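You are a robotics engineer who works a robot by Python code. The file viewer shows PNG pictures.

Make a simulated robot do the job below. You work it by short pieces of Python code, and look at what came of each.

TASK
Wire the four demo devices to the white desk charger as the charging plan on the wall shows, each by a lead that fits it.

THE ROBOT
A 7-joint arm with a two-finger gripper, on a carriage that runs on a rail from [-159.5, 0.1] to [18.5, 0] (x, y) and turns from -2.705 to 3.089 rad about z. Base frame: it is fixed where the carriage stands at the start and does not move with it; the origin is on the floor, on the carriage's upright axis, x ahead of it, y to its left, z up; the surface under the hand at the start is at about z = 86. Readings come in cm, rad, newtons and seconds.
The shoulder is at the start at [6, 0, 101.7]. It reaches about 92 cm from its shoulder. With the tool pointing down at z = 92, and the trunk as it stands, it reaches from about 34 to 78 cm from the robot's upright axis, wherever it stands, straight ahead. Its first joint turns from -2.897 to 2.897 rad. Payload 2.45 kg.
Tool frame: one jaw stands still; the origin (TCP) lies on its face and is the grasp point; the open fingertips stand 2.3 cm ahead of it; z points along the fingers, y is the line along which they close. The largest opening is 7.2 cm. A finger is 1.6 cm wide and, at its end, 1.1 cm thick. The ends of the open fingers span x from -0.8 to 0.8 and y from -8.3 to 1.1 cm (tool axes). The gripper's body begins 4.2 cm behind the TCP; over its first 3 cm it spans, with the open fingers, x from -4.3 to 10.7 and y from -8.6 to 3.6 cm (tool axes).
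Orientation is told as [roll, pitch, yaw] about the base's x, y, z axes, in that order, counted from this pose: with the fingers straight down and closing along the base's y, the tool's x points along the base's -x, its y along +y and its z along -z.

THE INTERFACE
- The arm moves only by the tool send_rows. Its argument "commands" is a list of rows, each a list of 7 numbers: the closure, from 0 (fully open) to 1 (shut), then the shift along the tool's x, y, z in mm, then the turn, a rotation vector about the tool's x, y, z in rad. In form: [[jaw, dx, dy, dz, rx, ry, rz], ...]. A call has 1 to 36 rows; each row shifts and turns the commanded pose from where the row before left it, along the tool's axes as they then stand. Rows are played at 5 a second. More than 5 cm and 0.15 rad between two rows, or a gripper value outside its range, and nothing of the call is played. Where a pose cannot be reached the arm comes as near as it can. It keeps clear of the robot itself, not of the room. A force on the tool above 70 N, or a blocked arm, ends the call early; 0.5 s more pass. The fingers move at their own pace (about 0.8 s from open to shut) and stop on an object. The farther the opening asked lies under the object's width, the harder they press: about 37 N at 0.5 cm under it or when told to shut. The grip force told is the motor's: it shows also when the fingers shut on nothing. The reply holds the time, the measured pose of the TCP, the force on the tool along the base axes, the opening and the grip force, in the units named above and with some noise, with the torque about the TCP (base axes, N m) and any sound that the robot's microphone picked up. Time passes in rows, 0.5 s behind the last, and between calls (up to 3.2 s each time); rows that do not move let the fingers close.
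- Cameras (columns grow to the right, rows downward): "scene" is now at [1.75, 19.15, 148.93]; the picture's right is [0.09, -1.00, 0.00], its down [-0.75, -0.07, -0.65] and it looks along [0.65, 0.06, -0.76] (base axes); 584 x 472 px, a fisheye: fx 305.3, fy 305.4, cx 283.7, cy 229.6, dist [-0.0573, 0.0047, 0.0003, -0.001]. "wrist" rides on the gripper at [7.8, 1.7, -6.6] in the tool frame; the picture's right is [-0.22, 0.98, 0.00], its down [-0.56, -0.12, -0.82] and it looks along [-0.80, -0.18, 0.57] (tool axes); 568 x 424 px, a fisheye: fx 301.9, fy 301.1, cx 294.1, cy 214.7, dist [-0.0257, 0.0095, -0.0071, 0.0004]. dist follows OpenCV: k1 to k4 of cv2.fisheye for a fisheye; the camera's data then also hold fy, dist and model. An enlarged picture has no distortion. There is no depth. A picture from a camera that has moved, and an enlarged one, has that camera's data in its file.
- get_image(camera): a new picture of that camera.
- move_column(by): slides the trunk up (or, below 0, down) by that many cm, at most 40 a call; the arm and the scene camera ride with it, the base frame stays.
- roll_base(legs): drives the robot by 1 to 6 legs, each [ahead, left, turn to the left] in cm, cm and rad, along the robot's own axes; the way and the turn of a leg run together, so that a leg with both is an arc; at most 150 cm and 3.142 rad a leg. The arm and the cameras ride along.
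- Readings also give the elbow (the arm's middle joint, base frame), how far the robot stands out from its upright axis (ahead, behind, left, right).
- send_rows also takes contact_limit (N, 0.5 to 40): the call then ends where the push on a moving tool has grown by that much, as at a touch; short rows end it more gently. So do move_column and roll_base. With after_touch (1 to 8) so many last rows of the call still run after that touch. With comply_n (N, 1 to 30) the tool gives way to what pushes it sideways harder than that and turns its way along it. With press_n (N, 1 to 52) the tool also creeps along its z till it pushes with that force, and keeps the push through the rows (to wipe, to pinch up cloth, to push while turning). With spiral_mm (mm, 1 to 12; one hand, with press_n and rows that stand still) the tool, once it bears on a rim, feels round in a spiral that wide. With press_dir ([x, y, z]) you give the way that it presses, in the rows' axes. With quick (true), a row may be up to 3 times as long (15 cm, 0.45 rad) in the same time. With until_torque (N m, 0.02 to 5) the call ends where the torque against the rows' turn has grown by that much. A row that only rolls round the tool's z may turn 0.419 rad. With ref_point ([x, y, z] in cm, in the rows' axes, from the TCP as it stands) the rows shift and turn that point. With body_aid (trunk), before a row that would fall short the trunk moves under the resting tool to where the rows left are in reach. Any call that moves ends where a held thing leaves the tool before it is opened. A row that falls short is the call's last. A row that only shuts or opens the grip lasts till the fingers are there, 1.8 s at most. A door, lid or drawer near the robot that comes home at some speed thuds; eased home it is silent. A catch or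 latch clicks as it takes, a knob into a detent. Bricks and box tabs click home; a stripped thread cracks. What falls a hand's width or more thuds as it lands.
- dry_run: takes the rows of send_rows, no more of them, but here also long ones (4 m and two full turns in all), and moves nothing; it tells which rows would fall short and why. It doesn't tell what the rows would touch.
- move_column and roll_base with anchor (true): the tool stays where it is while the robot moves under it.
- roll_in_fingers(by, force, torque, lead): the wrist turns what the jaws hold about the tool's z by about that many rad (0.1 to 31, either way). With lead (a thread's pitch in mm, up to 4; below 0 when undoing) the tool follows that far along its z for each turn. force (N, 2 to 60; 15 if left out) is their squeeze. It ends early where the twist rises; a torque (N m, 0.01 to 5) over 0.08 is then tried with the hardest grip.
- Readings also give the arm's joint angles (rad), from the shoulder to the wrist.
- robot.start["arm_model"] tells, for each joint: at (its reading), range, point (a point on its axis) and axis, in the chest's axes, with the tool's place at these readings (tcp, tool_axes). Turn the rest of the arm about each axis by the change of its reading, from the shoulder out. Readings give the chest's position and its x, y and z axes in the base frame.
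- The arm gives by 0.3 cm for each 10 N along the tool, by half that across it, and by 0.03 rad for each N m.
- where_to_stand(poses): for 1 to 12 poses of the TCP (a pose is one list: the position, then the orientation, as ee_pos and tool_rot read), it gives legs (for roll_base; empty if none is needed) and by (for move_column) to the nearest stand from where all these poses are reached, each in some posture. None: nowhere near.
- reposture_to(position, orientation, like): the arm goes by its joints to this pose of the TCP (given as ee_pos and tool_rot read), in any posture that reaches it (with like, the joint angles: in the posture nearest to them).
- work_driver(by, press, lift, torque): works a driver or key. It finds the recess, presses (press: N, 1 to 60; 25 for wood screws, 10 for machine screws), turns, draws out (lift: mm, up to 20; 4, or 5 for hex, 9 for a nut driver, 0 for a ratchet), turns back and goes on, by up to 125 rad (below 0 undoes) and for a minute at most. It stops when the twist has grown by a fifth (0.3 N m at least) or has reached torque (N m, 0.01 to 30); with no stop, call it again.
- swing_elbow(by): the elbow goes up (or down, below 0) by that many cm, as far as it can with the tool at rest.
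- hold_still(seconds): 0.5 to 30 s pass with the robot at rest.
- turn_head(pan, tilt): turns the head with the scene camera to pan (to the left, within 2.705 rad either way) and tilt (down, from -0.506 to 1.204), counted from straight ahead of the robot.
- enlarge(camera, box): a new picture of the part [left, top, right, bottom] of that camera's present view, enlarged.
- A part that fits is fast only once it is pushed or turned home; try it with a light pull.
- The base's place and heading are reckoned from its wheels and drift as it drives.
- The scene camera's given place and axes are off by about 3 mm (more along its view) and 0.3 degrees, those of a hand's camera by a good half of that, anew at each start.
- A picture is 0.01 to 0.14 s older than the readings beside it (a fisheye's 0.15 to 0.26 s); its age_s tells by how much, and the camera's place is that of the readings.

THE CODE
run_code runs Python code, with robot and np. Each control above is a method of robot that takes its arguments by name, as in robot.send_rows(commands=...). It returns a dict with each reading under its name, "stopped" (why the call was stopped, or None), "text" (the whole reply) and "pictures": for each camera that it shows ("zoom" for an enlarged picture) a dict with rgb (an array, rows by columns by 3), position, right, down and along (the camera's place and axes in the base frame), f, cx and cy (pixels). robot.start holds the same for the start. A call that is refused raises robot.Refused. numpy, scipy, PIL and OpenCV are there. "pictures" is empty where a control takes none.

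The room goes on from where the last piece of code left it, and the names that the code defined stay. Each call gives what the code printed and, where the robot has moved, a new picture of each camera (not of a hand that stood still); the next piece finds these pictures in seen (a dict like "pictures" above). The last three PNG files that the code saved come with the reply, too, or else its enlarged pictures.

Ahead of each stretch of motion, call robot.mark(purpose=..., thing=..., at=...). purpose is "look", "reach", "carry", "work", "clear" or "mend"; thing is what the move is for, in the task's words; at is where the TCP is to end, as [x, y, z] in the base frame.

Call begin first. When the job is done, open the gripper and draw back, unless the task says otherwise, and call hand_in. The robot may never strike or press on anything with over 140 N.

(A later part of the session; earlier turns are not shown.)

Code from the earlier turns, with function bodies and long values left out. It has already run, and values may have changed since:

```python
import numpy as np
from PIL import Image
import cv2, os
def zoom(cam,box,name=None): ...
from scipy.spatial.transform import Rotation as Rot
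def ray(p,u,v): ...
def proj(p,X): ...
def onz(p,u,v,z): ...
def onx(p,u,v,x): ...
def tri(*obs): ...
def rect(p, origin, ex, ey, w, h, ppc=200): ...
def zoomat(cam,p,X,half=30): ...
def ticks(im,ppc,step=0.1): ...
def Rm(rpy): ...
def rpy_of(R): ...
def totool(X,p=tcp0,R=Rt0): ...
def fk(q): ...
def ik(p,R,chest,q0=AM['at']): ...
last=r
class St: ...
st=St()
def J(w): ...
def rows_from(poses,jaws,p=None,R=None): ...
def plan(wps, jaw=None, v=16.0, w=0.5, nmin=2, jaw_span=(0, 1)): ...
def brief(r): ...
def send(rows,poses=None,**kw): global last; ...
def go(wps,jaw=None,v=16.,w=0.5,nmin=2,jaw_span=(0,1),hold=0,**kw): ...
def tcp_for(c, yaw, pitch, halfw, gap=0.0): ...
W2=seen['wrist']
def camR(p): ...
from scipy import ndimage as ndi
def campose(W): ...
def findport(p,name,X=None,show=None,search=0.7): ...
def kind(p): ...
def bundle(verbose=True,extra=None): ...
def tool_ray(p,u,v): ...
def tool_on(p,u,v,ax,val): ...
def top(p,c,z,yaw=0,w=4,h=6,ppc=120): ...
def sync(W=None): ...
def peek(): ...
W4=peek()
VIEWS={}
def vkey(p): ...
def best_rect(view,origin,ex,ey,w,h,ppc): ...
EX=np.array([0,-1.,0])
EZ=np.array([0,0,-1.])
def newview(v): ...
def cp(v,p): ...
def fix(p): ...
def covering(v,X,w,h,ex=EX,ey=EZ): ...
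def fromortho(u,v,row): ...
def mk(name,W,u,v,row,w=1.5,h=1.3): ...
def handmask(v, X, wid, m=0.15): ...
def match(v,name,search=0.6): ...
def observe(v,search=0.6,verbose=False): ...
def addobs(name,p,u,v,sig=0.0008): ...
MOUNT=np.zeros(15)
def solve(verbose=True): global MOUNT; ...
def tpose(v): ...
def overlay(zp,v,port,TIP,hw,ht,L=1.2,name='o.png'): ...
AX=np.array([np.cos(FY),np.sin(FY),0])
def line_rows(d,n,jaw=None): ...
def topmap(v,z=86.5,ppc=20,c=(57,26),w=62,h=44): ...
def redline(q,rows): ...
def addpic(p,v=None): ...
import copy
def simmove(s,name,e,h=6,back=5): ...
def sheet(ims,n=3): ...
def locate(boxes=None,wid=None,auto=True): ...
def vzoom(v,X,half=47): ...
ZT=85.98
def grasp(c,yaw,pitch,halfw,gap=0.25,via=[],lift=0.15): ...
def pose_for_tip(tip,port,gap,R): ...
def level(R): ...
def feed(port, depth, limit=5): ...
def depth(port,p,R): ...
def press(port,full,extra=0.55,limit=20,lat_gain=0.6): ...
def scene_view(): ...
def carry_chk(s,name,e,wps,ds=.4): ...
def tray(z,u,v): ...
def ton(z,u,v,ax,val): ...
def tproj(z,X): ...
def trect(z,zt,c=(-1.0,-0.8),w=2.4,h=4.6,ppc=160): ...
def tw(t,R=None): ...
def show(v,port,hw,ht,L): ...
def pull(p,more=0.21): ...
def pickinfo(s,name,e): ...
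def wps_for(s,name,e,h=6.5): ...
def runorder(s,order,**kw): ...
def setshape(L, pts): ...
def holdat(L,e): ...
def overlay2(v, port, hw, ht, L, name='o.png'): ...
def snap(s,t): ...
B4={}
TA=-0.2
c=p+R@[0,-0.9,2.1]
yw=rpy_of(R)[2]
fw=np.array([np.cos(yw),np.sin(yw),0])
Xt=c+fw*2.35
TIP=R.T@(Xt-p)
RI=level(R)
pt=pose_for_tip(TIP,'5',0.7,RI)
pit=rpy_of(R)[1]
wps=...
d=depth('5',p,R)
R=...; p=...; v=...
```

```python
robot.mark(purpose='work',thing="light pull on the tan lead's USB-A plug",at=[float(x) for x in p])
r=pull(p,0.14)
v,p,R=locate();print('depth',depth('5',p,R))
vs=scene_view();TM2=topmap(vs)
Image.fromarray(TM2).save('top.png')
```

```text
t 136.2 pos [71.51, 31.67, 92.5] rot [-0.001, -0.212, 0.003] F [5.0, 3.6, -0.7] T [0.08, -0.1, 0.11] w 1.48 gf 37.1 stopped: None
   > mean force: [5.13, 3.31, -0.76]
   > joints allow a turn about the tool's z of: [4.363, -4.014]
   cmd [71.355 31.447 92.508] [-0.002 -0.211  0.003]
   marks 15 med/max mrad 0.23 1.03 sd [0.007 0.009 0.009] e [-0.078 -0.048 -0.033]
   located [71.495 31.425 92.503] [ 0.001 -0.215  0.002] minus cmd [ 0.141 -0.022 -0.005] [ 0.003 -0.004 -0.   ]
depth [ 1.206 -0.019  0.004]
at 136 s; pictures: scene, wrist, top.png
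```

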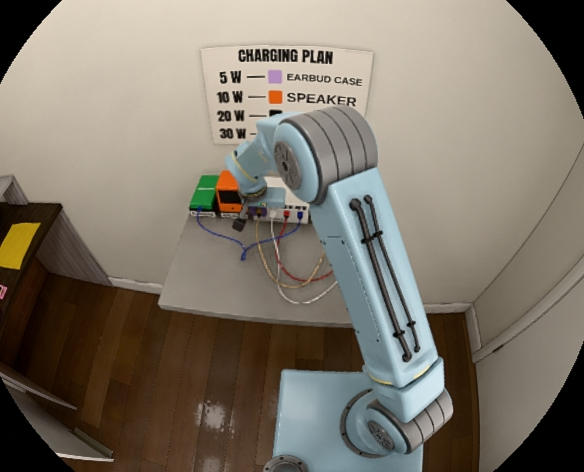

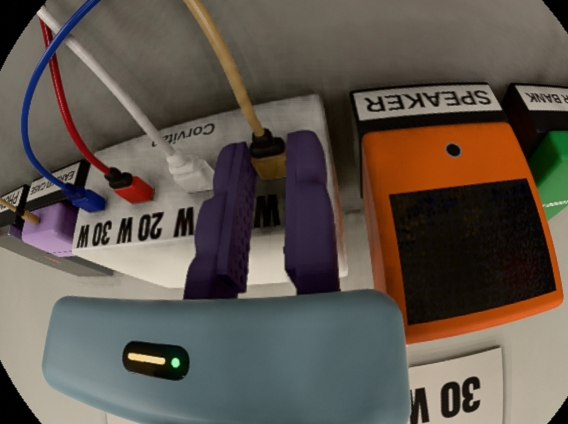

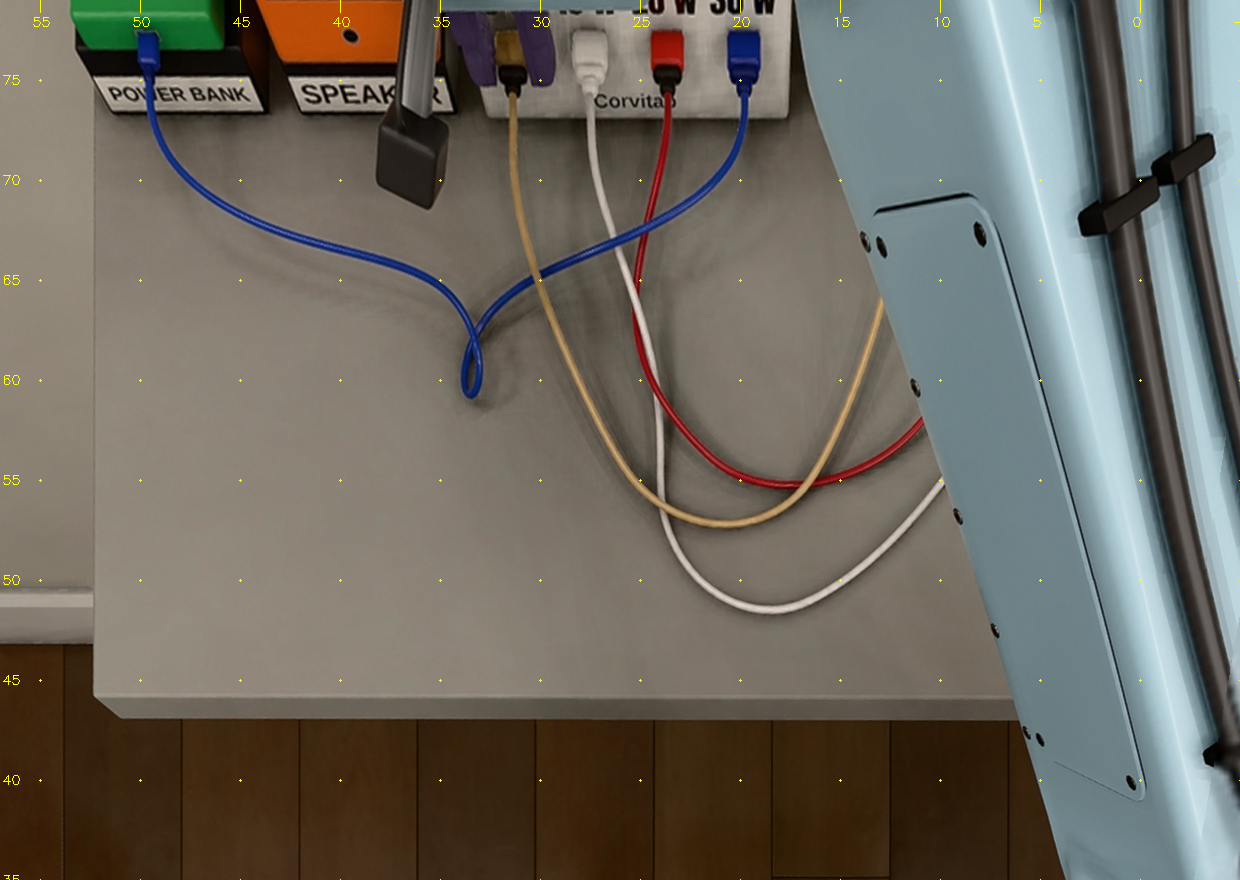

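```python
qb=top(cp(vs,vs['pics'][0]),[62,4],86.7)  # not used further
robot.mark(purpose='clear',thing="tan lead's USB-A plug",at=[70.3,31.5,94.4])
r=send([[J(1.97),0,0,0,0,0,0],[J(1.97),0,1.2,0,0,0,0]])
YB=-0.66;lf=np.array([-np.sin(YB),np.cos(YB),0]);cB=np.array([62.4,4.55,0])
ph,Rh=tcp_for(cB+[0,0,ZT+3.6],YB,TA,0.0,-0.8);print(ph)
robot.mark(purpose='reach',thing="white lead's barrel plug",at=[62.5,5.4,88.4])
wps=[([70.2,31.5,94.4],None),([65.5,18,96.6],[0,-0.2,-0.33]),([61.6,5.2,95.0],[0,-0.2,-0.63]),(ph,Rh)]
print(robot.dry_run(commands=plan(wps,v=13)[0])['text'])
r=go(wps,jaw=J(2.3),jaw_span=(0.4,1),v=13,hold=1)
v,p,R=locate()
q=vzoom(v,[62.6,4.4,86.7])
Image.fromarray(np.hstack([top(q,cB,86.72,YB,5,6,120),cv2.resize(q['rgb'],(720,720))])).save('t.png')
```

```text
t 137.6 pos [71.19, 31.68, 92.44] rot [0.001, -0.212, 0.003] F [0.0, 0.9, 0.6] T [-0.01, -0.01, 0.0] w 1.96 gf 0.1 stopped: None
   > joints allow a turn about the tool's z of: [4.363, -4.014]
   cmd [71.354 31.567 92.508] [-0.002 -0.211  0.003]
[61.549  4.198 91.993]
every row is in reach
t 141.9 pos [61.22, 4.23, 92.08] rot [-0.003, -0.196, -0.667] F [0.0, -0.3, 0.5] T [0.04, 0.0, 0.01] w 2.28 gf 0.1 stopped: None
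   > joints allow a turn about the tool's z of: [4.712, -4.538]
   cmd [61.549  4.198 91.993] [ 0.   -0.2  -0.66]
   marks 3 med/max mrad 0.1 0.1 sd [0.033 0.037 0.036] e [-0.041 -0.004 -0.014]
   located [61.391  4.064 92.041] [-0.    -0.198 -0.668] minus cmd [-0.157 -0.134  0.048] [-0.     0.002 -0.008]
at 142 s; pictures: scene, wrist, t.png
```

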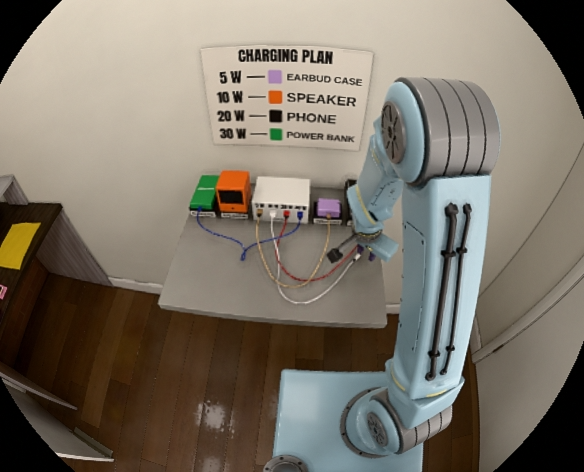

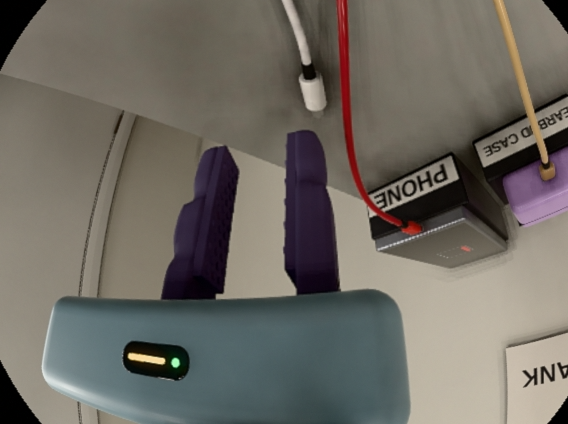

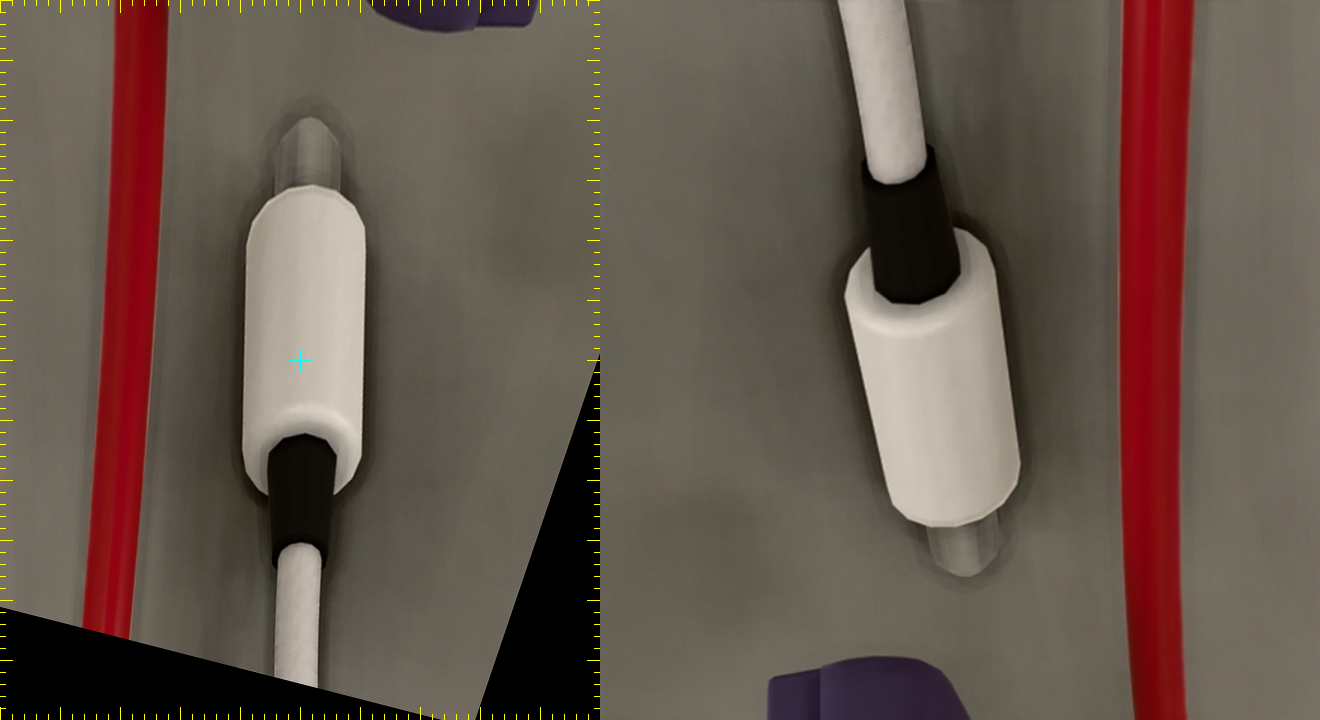

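```python
st.p,st.R=p.copy(),R.copy()
YB=-0.678;fwB=np.array([np.cos(YB),np.sin(YB),0]);lf=np.array([-np.sin(YB),np.cos(YB),0])
cg=cB-0.1*fwB-0.03*lf
v1=tcp_for(cg+[0,0,ZT+1.75],YB,TA,0.0,-0.6);v2=tcp_for(cg+[0,0,ZT+1.35],YB,TA,0.5,0.3)
r=grasp(cg,YB,TA,0.5,gap=0.3,via=[v1,v2])
v,p,R=locate()
zw=zoom('wrist',[225,115,320,210]);v['pics'].append(zw);q=cp(v,zw)
c=p+R@[0,-0.62,2.1];print('finger end middle',c,'lowest corner',c[2]-0.8*abs(np.sin(rpy_of(R)[1])))
Image.fromarray(np.hstack([top(q,c+0.5*(R@[-1,0,0])*[1,1,0],86.7,rpy_of(R)[2],3,4.6,160),cv2.resize(zw['rgb'],(736,736))])).save('t.png')
```

```text
t 146.6 pos [62.31, 5.56, 88.57] rot [-0.005, -0.202, -0.672] F [-0.3, 0.1, -0.3] T [-0.02, 0.01, -0.01] w 0.84 gf 36.6 stopped: None
   > joints allow a turn about the tool's z of: [4.538, -4.712]
   > a touch in row 17; it went on from row 19
   cmd [62.368  5.398 88.068] [-0.    -0.2   -0.678]
   marks 4 med/max mrad 0.05 0.07 sd [0.03  0.029 0.034] e [0.021 0.022 0.083]
   located [62.384  5.384 88.448] [-0.005 -0.204 -0.675] minus cmd [ 0.017 -0.013  0.38 ] [-0.005 -0.004  0.003]
finger end middle [62.322  4.627 86.394] lowest corner 86.23207940191517
at 147 s; pictures: scene, wrist, t.png
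```

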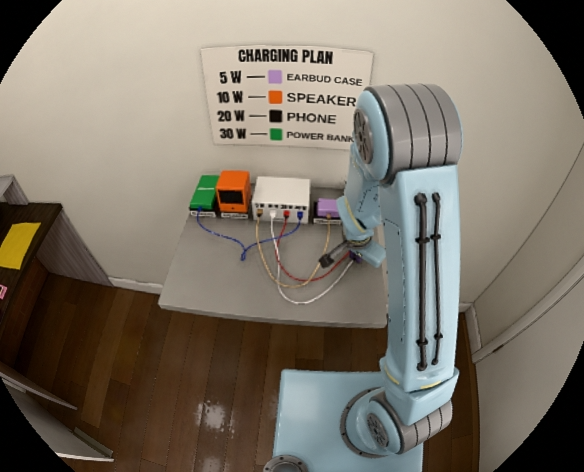

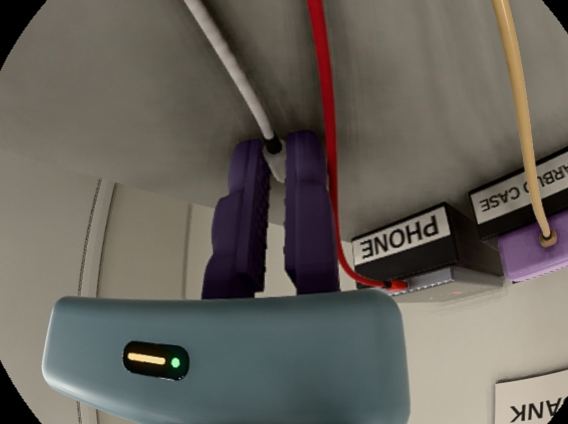

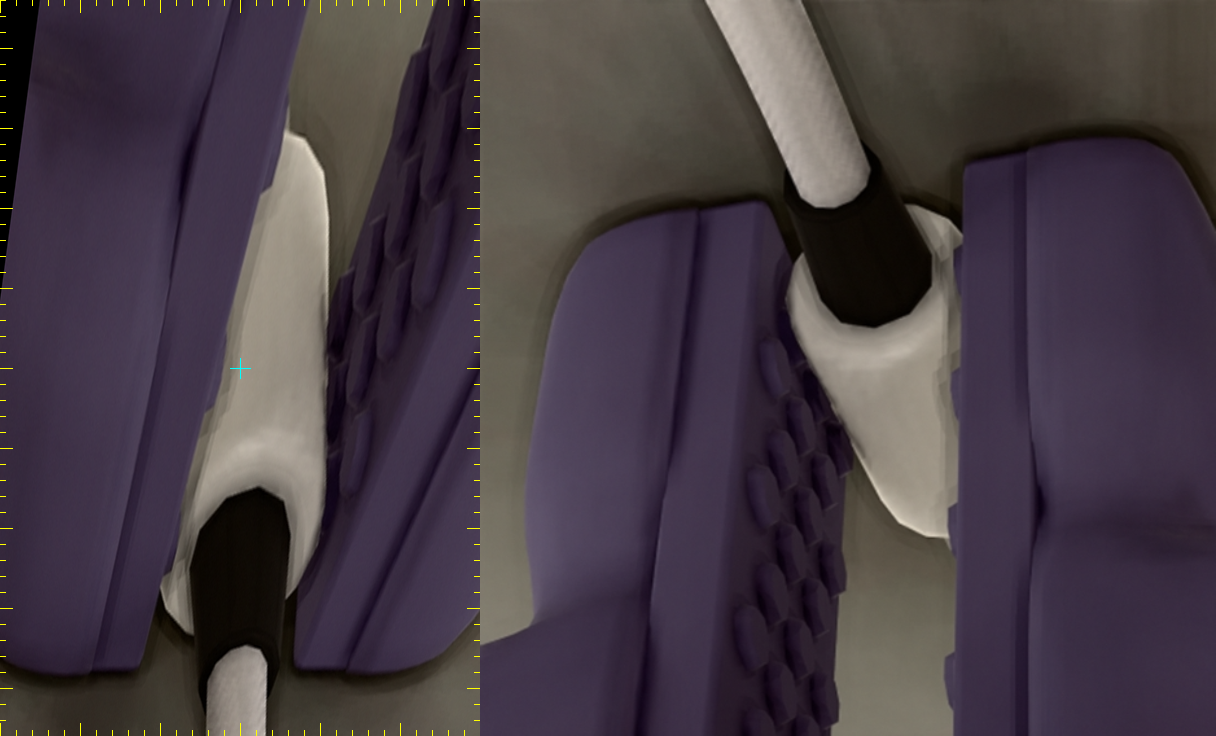

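```python
vG=v;qG=q;cG=c.copy()
vH=[x for x in VIEWS.values() if not x['sc']][-2];qH=cp(vH,vH['pics'][-1]);print(vH['o'],vG['o'])
S=robot.get_image(camera='scene')['pictures']['scene'];vS={'pics':[S],'obs':{}};newview(vS)
vS['o']=vS['o0']+vS['C0']@MOUNT[9:12];vS['C']=vS['C0']@Rot.from_rotvec(MOUNT[6:9]).as_matrix()
qS=vzoom(vS,[62.8,4.2,86.7],25)
def edges(q,cc,z,yaw,xs,side,thr=None):
    ppc=200;im=rect(q,[cc[0],cc[1],z],[np.sin(yaw),-np.cos(yaw),0],[-np.cos(yaw),-np.sin(yaw),0],2,6,ppc).astype(float).mean(2);out=[]
    for x in xs:
        j=int(600-x*ppc);row=im[j-4:j+5].mean(0);g=np.gradient(ndi.gaussian_filter1d(row,1.5))
        a,b=(285,325) if side>0 else (75,120);seg=-side*g[a:b];k=seg.argmax();w=np.maximum(seg[max(k-3,0):k+4],0);out.append((a+np.average(np.arange(max(k-3,0),max(k-3,0)+len(w)),weights=w+1e-9)+.5-200)/ppc)
    return np.array(out)
xs=np.arange(-0.5,0.95,0.2)
print('hover R',edges(qH,cB,86.7,-0.678,xs,1));print('hover L',edges(qH,cB,86.7,-0.678,xs,-1))
print('grasp R',edges(qG,cG,86.7,rpy_of(R)[2],np.arange(-0.3,1.5,0.2),1))
Image.fromarray(np.hstack([cv2.resize(qS['rgb'],(720,720)),top(qH,cB,86.7,-0.678,2.4,4.8,150)])).save('t.png')
```

```text
[55.42  10.939 96.977] [56.463 12.345 93.324]
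hover R [0.531 0.531 0.532 0.532 0.533 0.533 0.534 0.534]
hover L [-0.467 -0.466 -0.466 -0.466 -0.465 -0.464 -0.464 -0.464]
grasp R [0.531 0.535 0.532 0.536 0.551 0.541 0.555 0.555 0.556]
at 147 s; pictures: t.png
```

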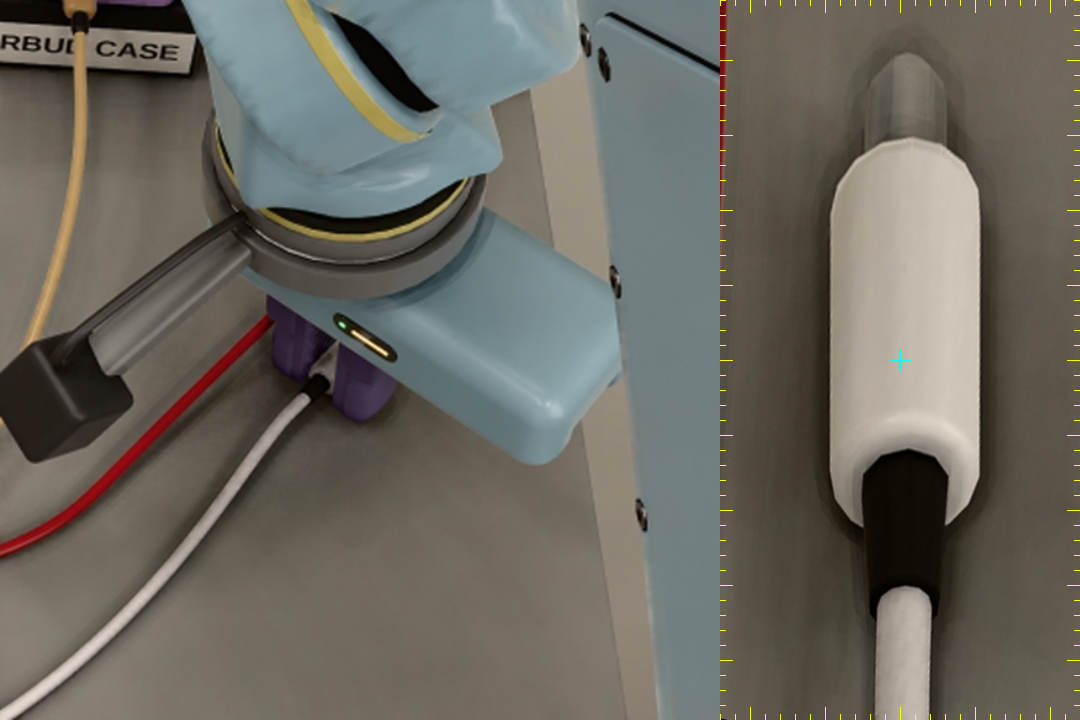

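```python
ims=[]
for mu in B4:
    s5=copy.deepcopy(B4[mu]);s5.carry('tan',0,[(54.6,43.8,90.8,1.33),(56,40.5,96.5,.95),(63,34.2,97.3,.35),(70,30.9,93.3,.03),(72.5,30.5,90.7,0),(74.27,30.5,90.7,0)],ds=.5)
    for wp in ([(63.2,3.2,91,-.66),(61.5,9,96.5,-.5),(61.5,22,99.5,-.2),(66.5,34.5,97.5,-.03),(71,38,92.8,0),(72.5,38.07,90.7,0),(73.8,38.07,90.7,0)],
               [(63.2,3.2,91,-.66),(62.5,9,95,-.5),(64,22,97,-.2),(68,34.5,95.5,-.03),(71,38,92.3,0),(72.5,38.07,90.7,0),(73.8,38.07,90.7,0)]):
        s=copy.deepcopy(s5);carry_chk(s,'white',1,wp,ds=.5);X=s.ld['white'].nodes();print('white top',X[X[:,2].argmax()]);ims.append(snap(s,'white1'))
Image.fromarray(sheet(ims,2)).save('sim.png')
```

```text
least clearance 0.42 red [63.2  2.7 89.1]
white top [55.426 27.823 92.711]
   least clearance 0.42 red [63.2  2.7 89.2]
white top [55.434 27.837 92.786]
   least clearance 0.35 red [63.1  2.9 89.2]
white top [55.415 27.83  92.689]
   least clearance 0.37 red [63.1  2.8 89.3]
white top [55.429 27.828 92.741]
at 147 s; pictures: sim.png
```

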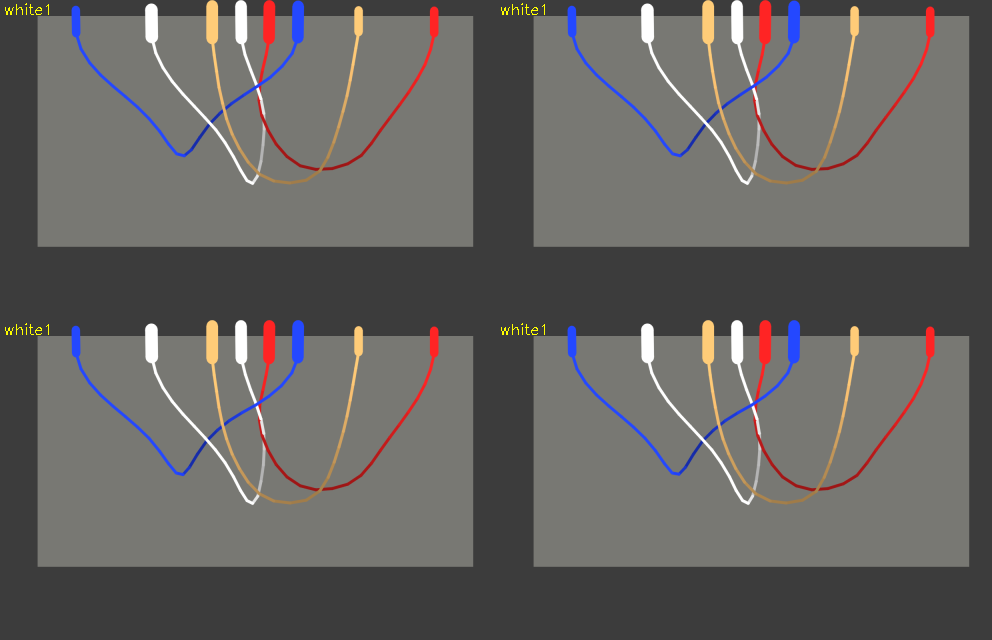

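```python
st.p,st.R=p.copy(),R.copy()
yw=rpy_of(R)[2];fw=np.array([np.cos(yw),np.sin(yw),0])
Xt=cG+fw*1.98;Xt[2]=86.735;TIP=R.T@(Xt-p);TIP[1]=-0.63;print(TIP)
RI=level(R);pt=pose_for_tip(TIP,'sp',0.65,RI);print(pt);pit=rpy_of(R)[1]
robot.mark(purpose='carry',thing="white lead's barrel plug to the speaker",at=[float(x) for x in pt+[1.4,0,0]])
wps=[tw([63.1,2.9,91],[0,pit,-0.66]),tw([62,9,96],[0,pit,-0.5]),tw([62.5,22,98.5],[0,pit,-0.2]),tw([67,34.5,96.5],[0,pit,-0.03]),tw([71,38,92.4]),(pt,RI)]
print(robot.dry_run(commands=plan(wps,v=13)[0])['text'])
r=go(wps,v=13,hold=1)
v,p,R=locate();overlay2(v,'sp',0.275,0,0.73)
zw2=zoom('wrist',[225,115,320,210])
Image.fromarray(np.hstack([zw['rgb'],zw2['rgb']])).save('t.png')
```

```text
[-2.008 -0.63   2.167]
[70.032 38.722 92.422]
every row is in reach
t 152.3 pos [69.88, 39.32, 92.31] rot [-0.004, -0.206, 0.002] F [-0.8, 0.8, 0.2] T [0.02, 0.0, -0.03] w 0.84 gf 36.7 stopped: None
   > joints allow a turn about the tool's z of: [4.189, -4.014]
   cmd [70.032 38.722 92.422] [-0.005 -0.204 -0.002]
   marks 14 med/max mrad 0.19 0.75 sd [0.009 0.007 0.014] e [-0.076  0.006  0.061]
   located [69.837 39.082 92.411] [-0.004 -0.207  0.003] minus cmd [-0.196  0.36  -0.012] [ 0.001 -0.003  0.005]
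   depth [-0.837  0.375 -0.005]
at 152 s; pictures: scene, wrist, o.png, t.png
```

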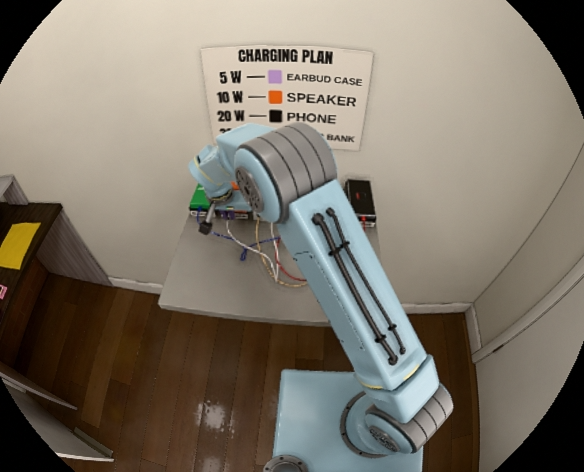

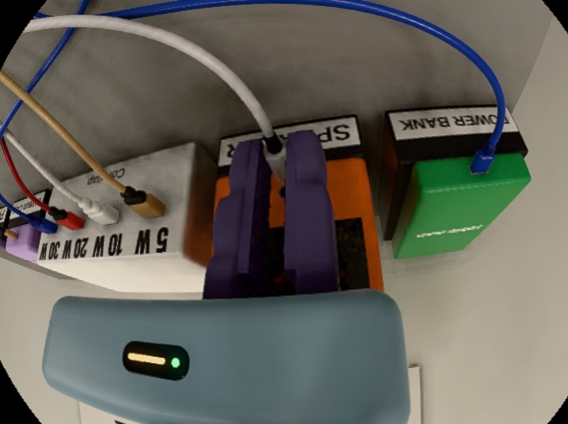

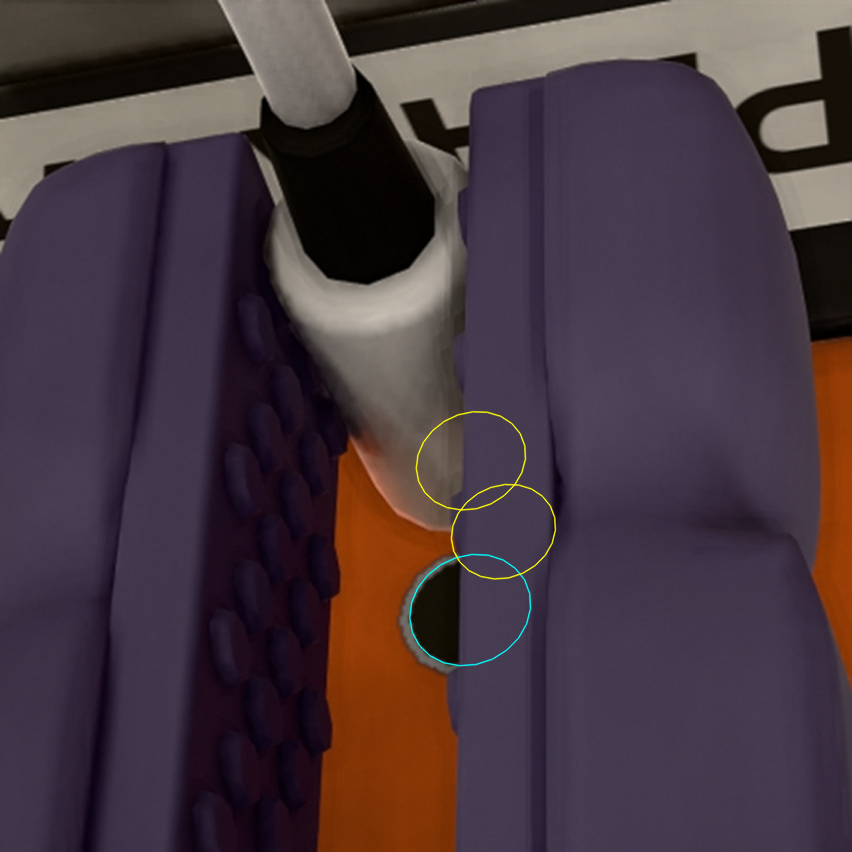

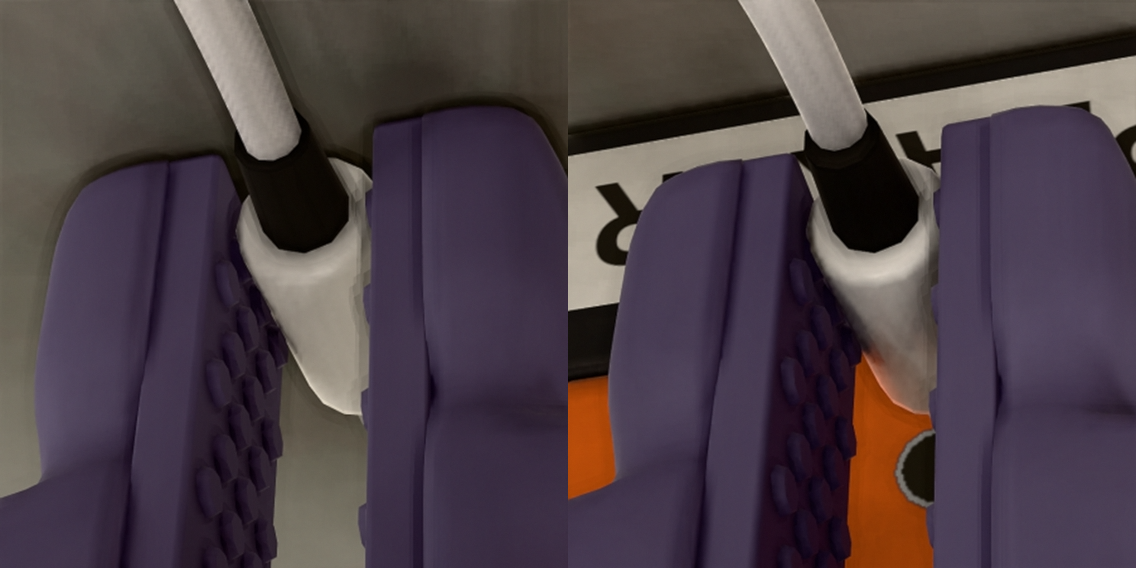

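```python
TIP[1]=-0.61
st.p,st.R=p.copy(),R.copy()
robot.mark(purpose='work',thing="push the white lead's barrel plug into the speaker",at=[float(x) for x in p+AX*1.6+[0,-0.39,0]])
d=depth('sp',p,R)
r=send(line_rows(np.array([0,-d[1],-d[2]])+AX*(-d[0]-0.38),3)+[[1,0,0,0,0,0,0]])
v,p,R=locate();overlay2(v,'sp',0.275,0,0.73)
d=depth('sp',p,R)
if np.abs(d[1:]).max()<0.12:
    st.p,st.R=p.copy(),R.copy()
    lat=np.array([0,-d[1],-d[2]]);L=-d[0]+0.45
    r=send(line_rows(lat+AX*0.05,1)+line_rows(AX*(L-0.05),9),contact_limit=7)
    v,p,R=locate();overlay2(v,'sp',0.275,0,0.73,name='o2.png')
```

```text
t 153.2 pos [70.12, 39.05, 92.22] rot [-0.005, -0.211, 0.006] F [-5.2, 2.5, -0.4] T [-0.13, -0.21, 0.05] w 0.84 gf 36.9 stopped: None
   > joints allow a turn about the tool's z of: [4.189, -3.84]
   cmd [70.294 38.685 92.416] [-0.004 -0.207  0.003]
   marks 13 med/max mrad 0.19 0.76 sd [0.009 0.006 0.014] e [-0.047  0.018 -0.044]
   located [70.051 38.839 92.325] [-0.003 -0.212  0.002] minus cmd [-0.243  0.153 -0.09 ] [ 0.001 -0.006 -0.001]
   depth [-0.614  0.151 -0.077]
at 153 s; pictures: scene, wrist, o.png
```

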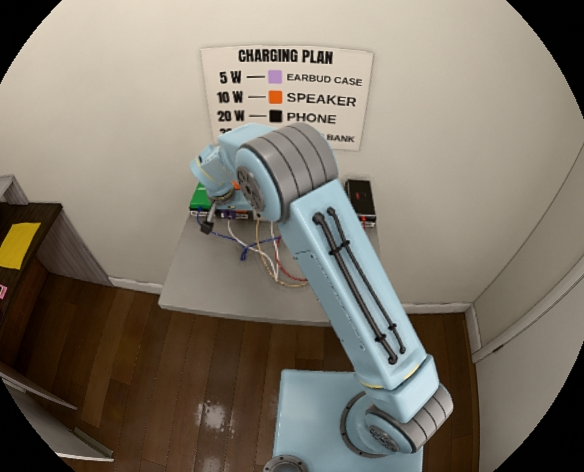

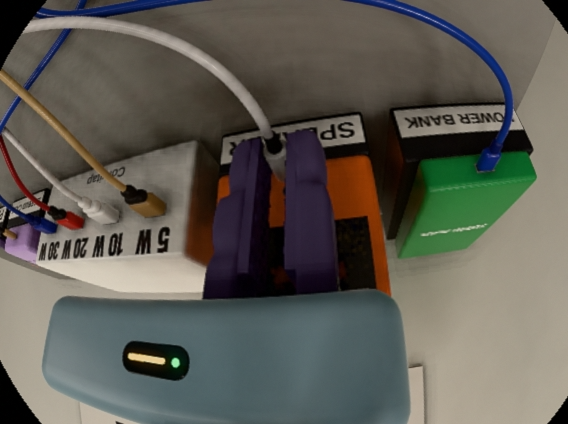

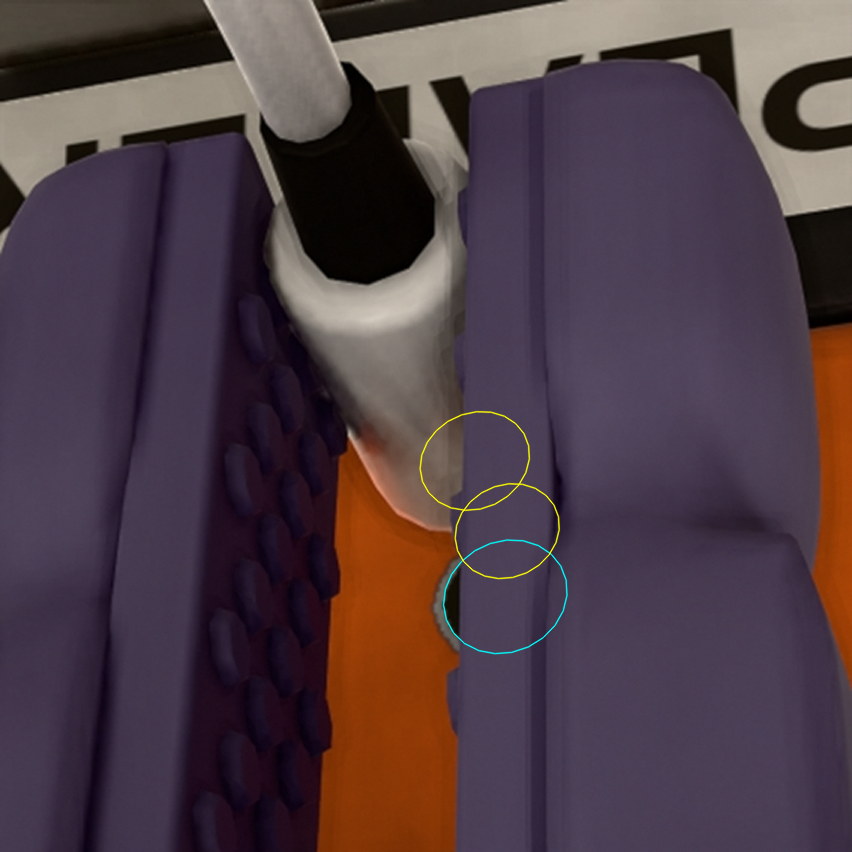

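```python
robot.mark(purpose='mend',thing="draw the hand off the speaker's front",at=[69.4,38.8,92.4])
r=send(line_rows(np.array([-0.85,0.1,0.03]),2))
v,p,R=locate()
# height of the speaker's top edge and the hand's corner for other leans
for W_ in (W2,W4):
    vv=VIEWS[vkey(W_)];im=best_rect({'pics':[cp(vv,x) for x in vv['pics']]},[73.09,38.07,97.0],EX,EZ,9,3,100);ims=[ticks(im,100,0.1)] if W_ is W2 else ims+[ticks(im,100,0.1)]
Image.fromarray(np.vstack(ims)).save('t.png')
for th in (0.21,0.35,0.4,0.44,0.48):
    print(th,'corner ahead of finger end',round(4.0*np.cos(th)-6.3*np.sin(th),2),round(4.3*np.cos(th)-6.3*np.sin(th),2),'z',round(90.7-0.5+0.8*np.sin(th)+4.0*np.sin(th)+6.3*np.cos(th),2),'camera over shelf',round(6.3*np.cos(th)-10.7*np.sin(th)+0.8*np.sin(th),2))
vs=scene_view();Image.fromarray(topmap(vs)).save('top.png')
```

```text
t 153.9 pos [69.51, 38.9, 92.53] rot [-0.004, -0.206, 0.005] F [-0.7, 1.4, 0.5] T [-0.01, 0.0, 0.0] w 0.84 gf 36.3 stopped: None
   > joints allow a turn about the tool's z of: [4.189, -4.014]
   cmd [69.444 38.785 92.446] [-0.004 -0.207  0.003]
   marks 14 med/max mrad 0.19 0.81 sd [0.009 0.007 0.014] e [ 0.173 -0.127 -0.075]
   located [69.763 38.653 92.331] [-0.003 -0.207  0.002] minus cmd [ 0.319 -0.132 -0.114] [ 0.001  0.    -0.001]
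0.21 corner ahead of finger end 2.6 2.89 z 97.36 camera over shelf 4.1
0.35 corner ahead of finger end 1.6 1.88 z 97.76 camera over shelf 2.52
0.4 corner ahead of finger end 1.23 1.51 z 97.87 camera over shelf 1.95
0.44 corner ahead of finger end 0.94 1.21 z 97.94 camera over shelf 1.48
0.48 corner ahead of finger end 0.64 0.9 z 98.0 camera over shelf 1.02
at 154 s; pictures: scene, wrist, t.png, top.png
```

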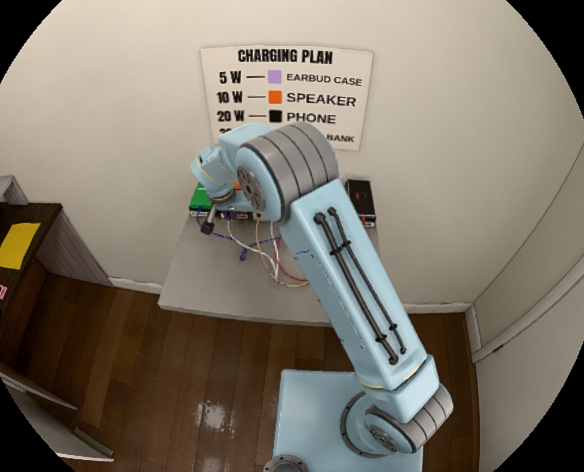

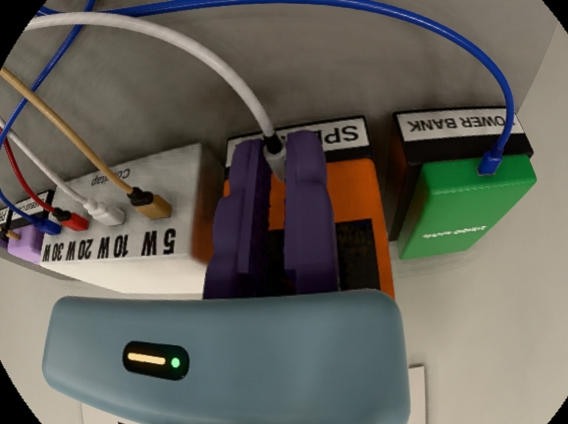

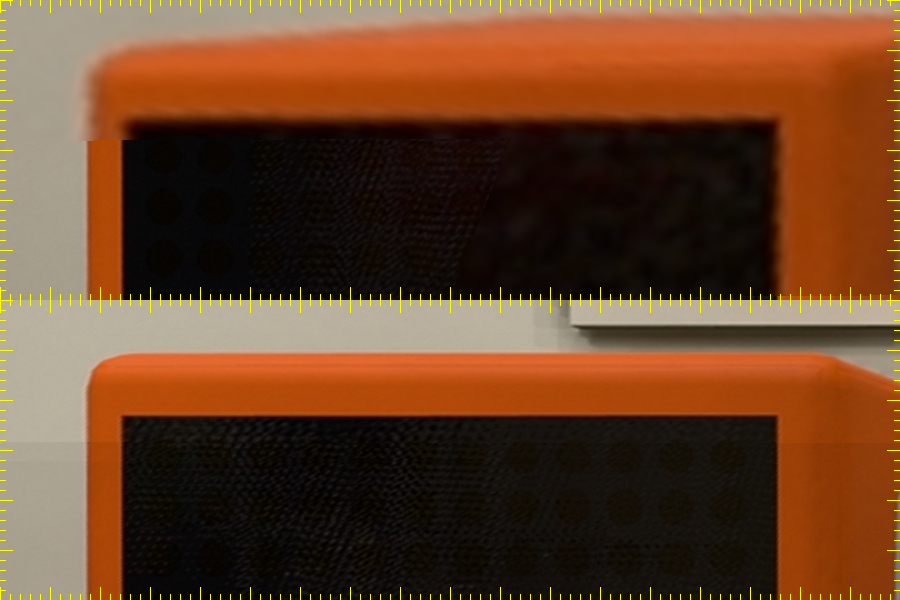

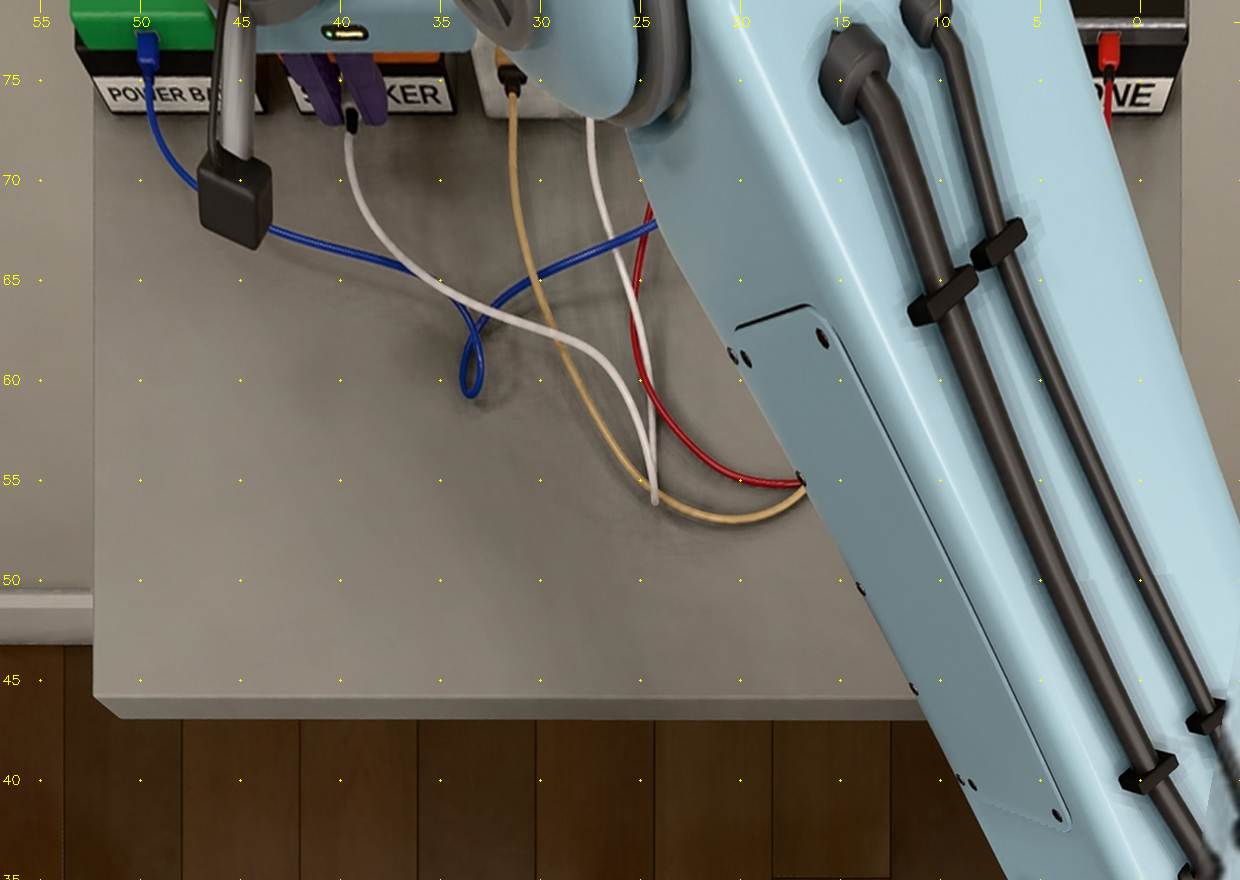

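```python
s6=copy.deepcopy(s5);s6.carry('white',1,[(63.1,2.9,91,-.66),(62,9,96,-.5),(62.5,22,98.5,-.2),(67,34.5,96.5,-.03),(71,38,92.4,0),(71.9,38.1,90.7,0)],ds=.5)
ims=[]
for tip,yw in [((59,43,86.73),0.0),((59,44,86.73),0.5),((58,47,86.73),0.9),((55,47,86.73),1.3),((58,47,86.73),0.0)]:
    s=copy.deepcopy(s6)
    s.carry('white',1,[(69,39,93.5,.2*yw),(62,tip[1]-1.5,93,.8*yw),(tip[0],tip[1],89.5,yw),(*tip,yw)],ds=.5)
    L=s.ld['white'];X=L.nodes();Q=(X-np.array(tip))@Rot.from_euler('z',yw).as_matrix()
    print(tip,yw,'cable (ahead,left,up)',Q[-9:-1][::-1].round(1).tolist())
    del L.hold[1];s.settle(15);pickinfo(s,'white',1);ims.append(snap(s,str(yw)))
Image.fromarray(sheet(ims,3)).save('sim.png')
```

```text
(59, 43, 86.73) 0.0 cable (ahead,left,up) [[-3.4, -0.0, -0.0], [-5.3, -0.9, 0.0], [-6.7, -2.4, 0.2], [-7.6, -4.2, 0.5], [-8.1, -6.1, 1.1], [-8.3, -8.0, 1.9], [-8.4, -9.9, 2.8], [-8.6, -11.7, 3.7]]
white1 tip [58.7 44.6 86.6] yaw 1.28 pitch -0.11 roll -1.70 room 1.94 blue [-3.3 -4.4  4.9]
(59, 44, 86.73) 0.5 cable (ahead,left,up) [[-3.4, -0.0, -0.0], [-5.4, -0.7, 0.1], [-7.0, -1.9, 0.4], [-8.4, -3.4, 0.9], [-9.5, -5.0, 1.6], [-10.4, -6.6, 2.5], [-11.2, -8.2, 3.5], [-12.2, -9.7, 4.5]]
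white1 tip [58.8 44.5 86.6] yaw 1.40 pitch -0.09 roll -1.46 room 1.56 blue [-3.6 -3.8  4.9]
(58, 47, 86.73) 0.9 cable (ahead,left,up) [[-3.4, -0.0, -0.0], [-5.4, -0.5, 0.1], [-7.3, -1.3, 0.3], [-9.1, -2.3, 0.8], [-10.7, -3.4, 1.4], [-12.2, -4.6, 2.2], [-13.7, -5.6, 3.1], [-15.3, -6.5, 4.1]]
white1 tip [57.8 46.9 86.6] yaw 1.38 pitch -0.04 roll -1.93 room 3.89 blue [-4.9 -5.8  4.7]
(55, 47, 86.73) 1.3 cable (ahead,left,up) [[-3.4, -0.0, -0.0], [-5.5, -0.3, 0.1], [-7.5, -0.8, 0.4], [-9.4, -1.4, 0.9], [-11.2, -2.1, 1.5], [-13.0, -2.8, 2.4], [-14.7, -3.3, 3.3], [-16.5, -3.6, 4.3]]
white1 tip [55.  46.5 86.6] yaw 1.54 pitch -0.07 roll -1.78 room 5.58 blue [-6.4 -6.7  5. ]
(58, 47, 86.73) 0.0 cable (ahead,left,up) [[-3.4, -0.1, -0.0], [-5.2, -1.1, -0.2], [-6.5, -2.7, -0.3], [-7.2, -4.6, -0.2], [-7.5, -6.7, 0.1], [-7.6, -8.7, 0.6], [-7.6, -10.6, 1.2], [-7.7, -12.5, 2.0]]
white1 tip [56.6 49.4 86.7] yaw 1.37 pitch -0.02 roll -2.36 room 6.46 blue [-5.7 -8.3  4.4]
at 154 s; pictures: sim.png
```

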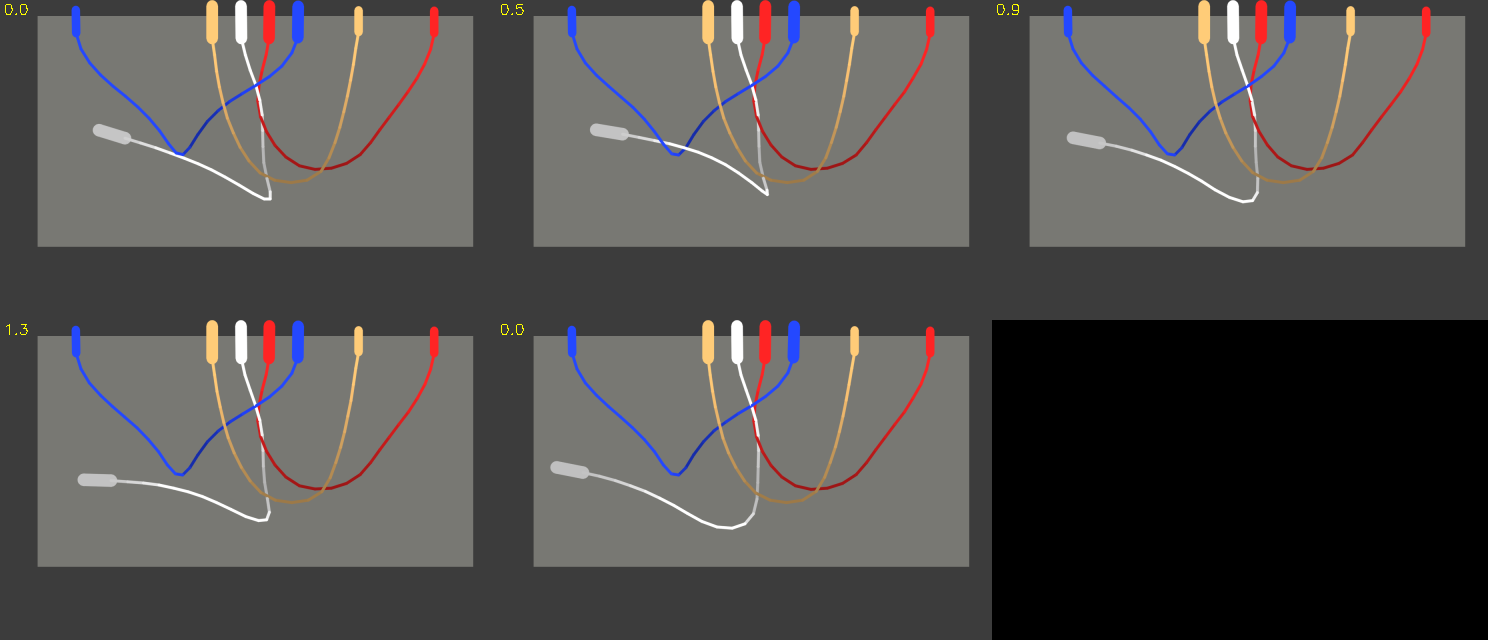

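```python
for tip,yw in [((55.5,45.5,86.73),1.4),((55.5,43.5,86.73),1.4),((57,45,86.73),1.3),((54,45,86.73),1.45)]:
    s=copy.deepcopy(s6)
    s.carry('white',1,[(69,39,93.5,.15*yw),(61,tip[1]-1.5,93.5,.75*yw),(tip[0],tip[1],89.5,yw),(*tip,yw)],ds=.5)
    L=s.ld['white'];X=L.nodes();Q=(X-np.array(tip))@Rot.from_euler('z',yw).as_matrix()
    print(tip,yw,'cable',Q[-8:-3][::-1].round(1).tolist())
    del L.hold[1];s.settle(15);pickinfo(s,'white',1)
st.p=np.array([69.46,38.75,92.42])
TB=-0.42;YD=1.35;cD=np.array([55.6,42.8,0])
pD,RD=tcp_for(cD+[0,0,ZT+0.9],YD,TB,0.62,0)
wps=[([67.0,39.6,95.6],[0,-0.26,0.15]),([60,41,96.2],[0,-0.36,0.9]),([55.0,41.9,93],[0,-0.41,1.3]),(pD,RD)]
rows,_=plan(wps,v=11,w=0.6);print(len(rows),robot.dry_run(commands=rows)['text'])
print(robot.where_to_stand(poses=[[70.9,38.7,92.5,0,-0.46,0],[*map(float,pD),0,TB,YD]])['text'])
for ps in ([70.9,38.7,92.5,0,-0.46,0],[*pD,0,TB,YD]):
    qq,e=ik(np.array(ps[:3]),Rm(ps[3:]),np.array([14.85,0,101.64]),np.array(last['joint angles']));print(qq,e,(fk(qq)[2]+[14.85,0,101.64])[3:].round(1).tolist())
```

```text
(55.5, 45.5, 86.73) 1.4 cable [[-7.5, -0.6, 0.5], [-9.4, -1.1, 0.9], [-11.3, -1.7, 1.6], [-13.1, -2.1, 2.4], [-14.9, -2.5, 3.4]]
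white1 tip [55.5 44.8 86.6] yaw 1.57 pitch -0.09 roll -1.42 room 4.0 blue [-5.6 -5.3  5.2]
(55.5, 43.5, 86.73) 1.4 cable [[-7.5, -0.8, 0.4], [-9.4, -1.4, 0.8], [-11.2, -2.1, 1.4], [-13.1, -2.8, 2.1], [-14.9, -3.4, 2.9]]
white1 tip [55.3 42.7 86.6] yaw 1.61 pitch -0.02 roll -0.84 room 2.87 blue [-4.9 -4.4  5.5]
(57, 45, 86.73) 1.3 cable [[-7.5, -0.5, 0.6], [-9.4, -0.9, 1.2], [-11.3, -1.4, 2.0], [-13.1, -1.9, 2.8], [-14.9, -2.4, 3.7]]
white1 tip [56.8 44.8 86.6] yaw 1.46 pitch -0.08 roll -1.51 room 3.27 blue [-4.8 -5.   5.1]
(54, 45, 86.73) 1.45 cable [[-7.5, -0.7, 0.5], [-9.4, -1.3, 1.0], [-11.2, -1.9, 1.6], [-13.0, -2.5, 2.5], [-14.8, -2.9, 3.4]]
white1 tip [54.3 44.3 86.6] yaw 1.66 pitch -0.10 roll -1.30 room 4.56 blue [-6.6 -4.9  5.4]
20 every row is in reach
legs: []
by: 0.0
[-0.91   0.782 -0.263  1.561 -0.412  0.567  0.825] 0.00011646619005699924 [[40.8, 24.0, 127.8], [48.9, 30.2, 123.6], [62.8, 38.7, 108.8], [65.9, 38.7, 102.5]]
[-0.432  0.716  0.537  1.954 -0.682  0.249 -0.037] 0.0001847569170421988 [[46.5, 14.0, 130.1], [50.4, 22.0, 123.6], [53.2, 34.8, 105.9], [53.8, 37.6, 99.5]]
at 154 s; pictures: scene, wrist
```

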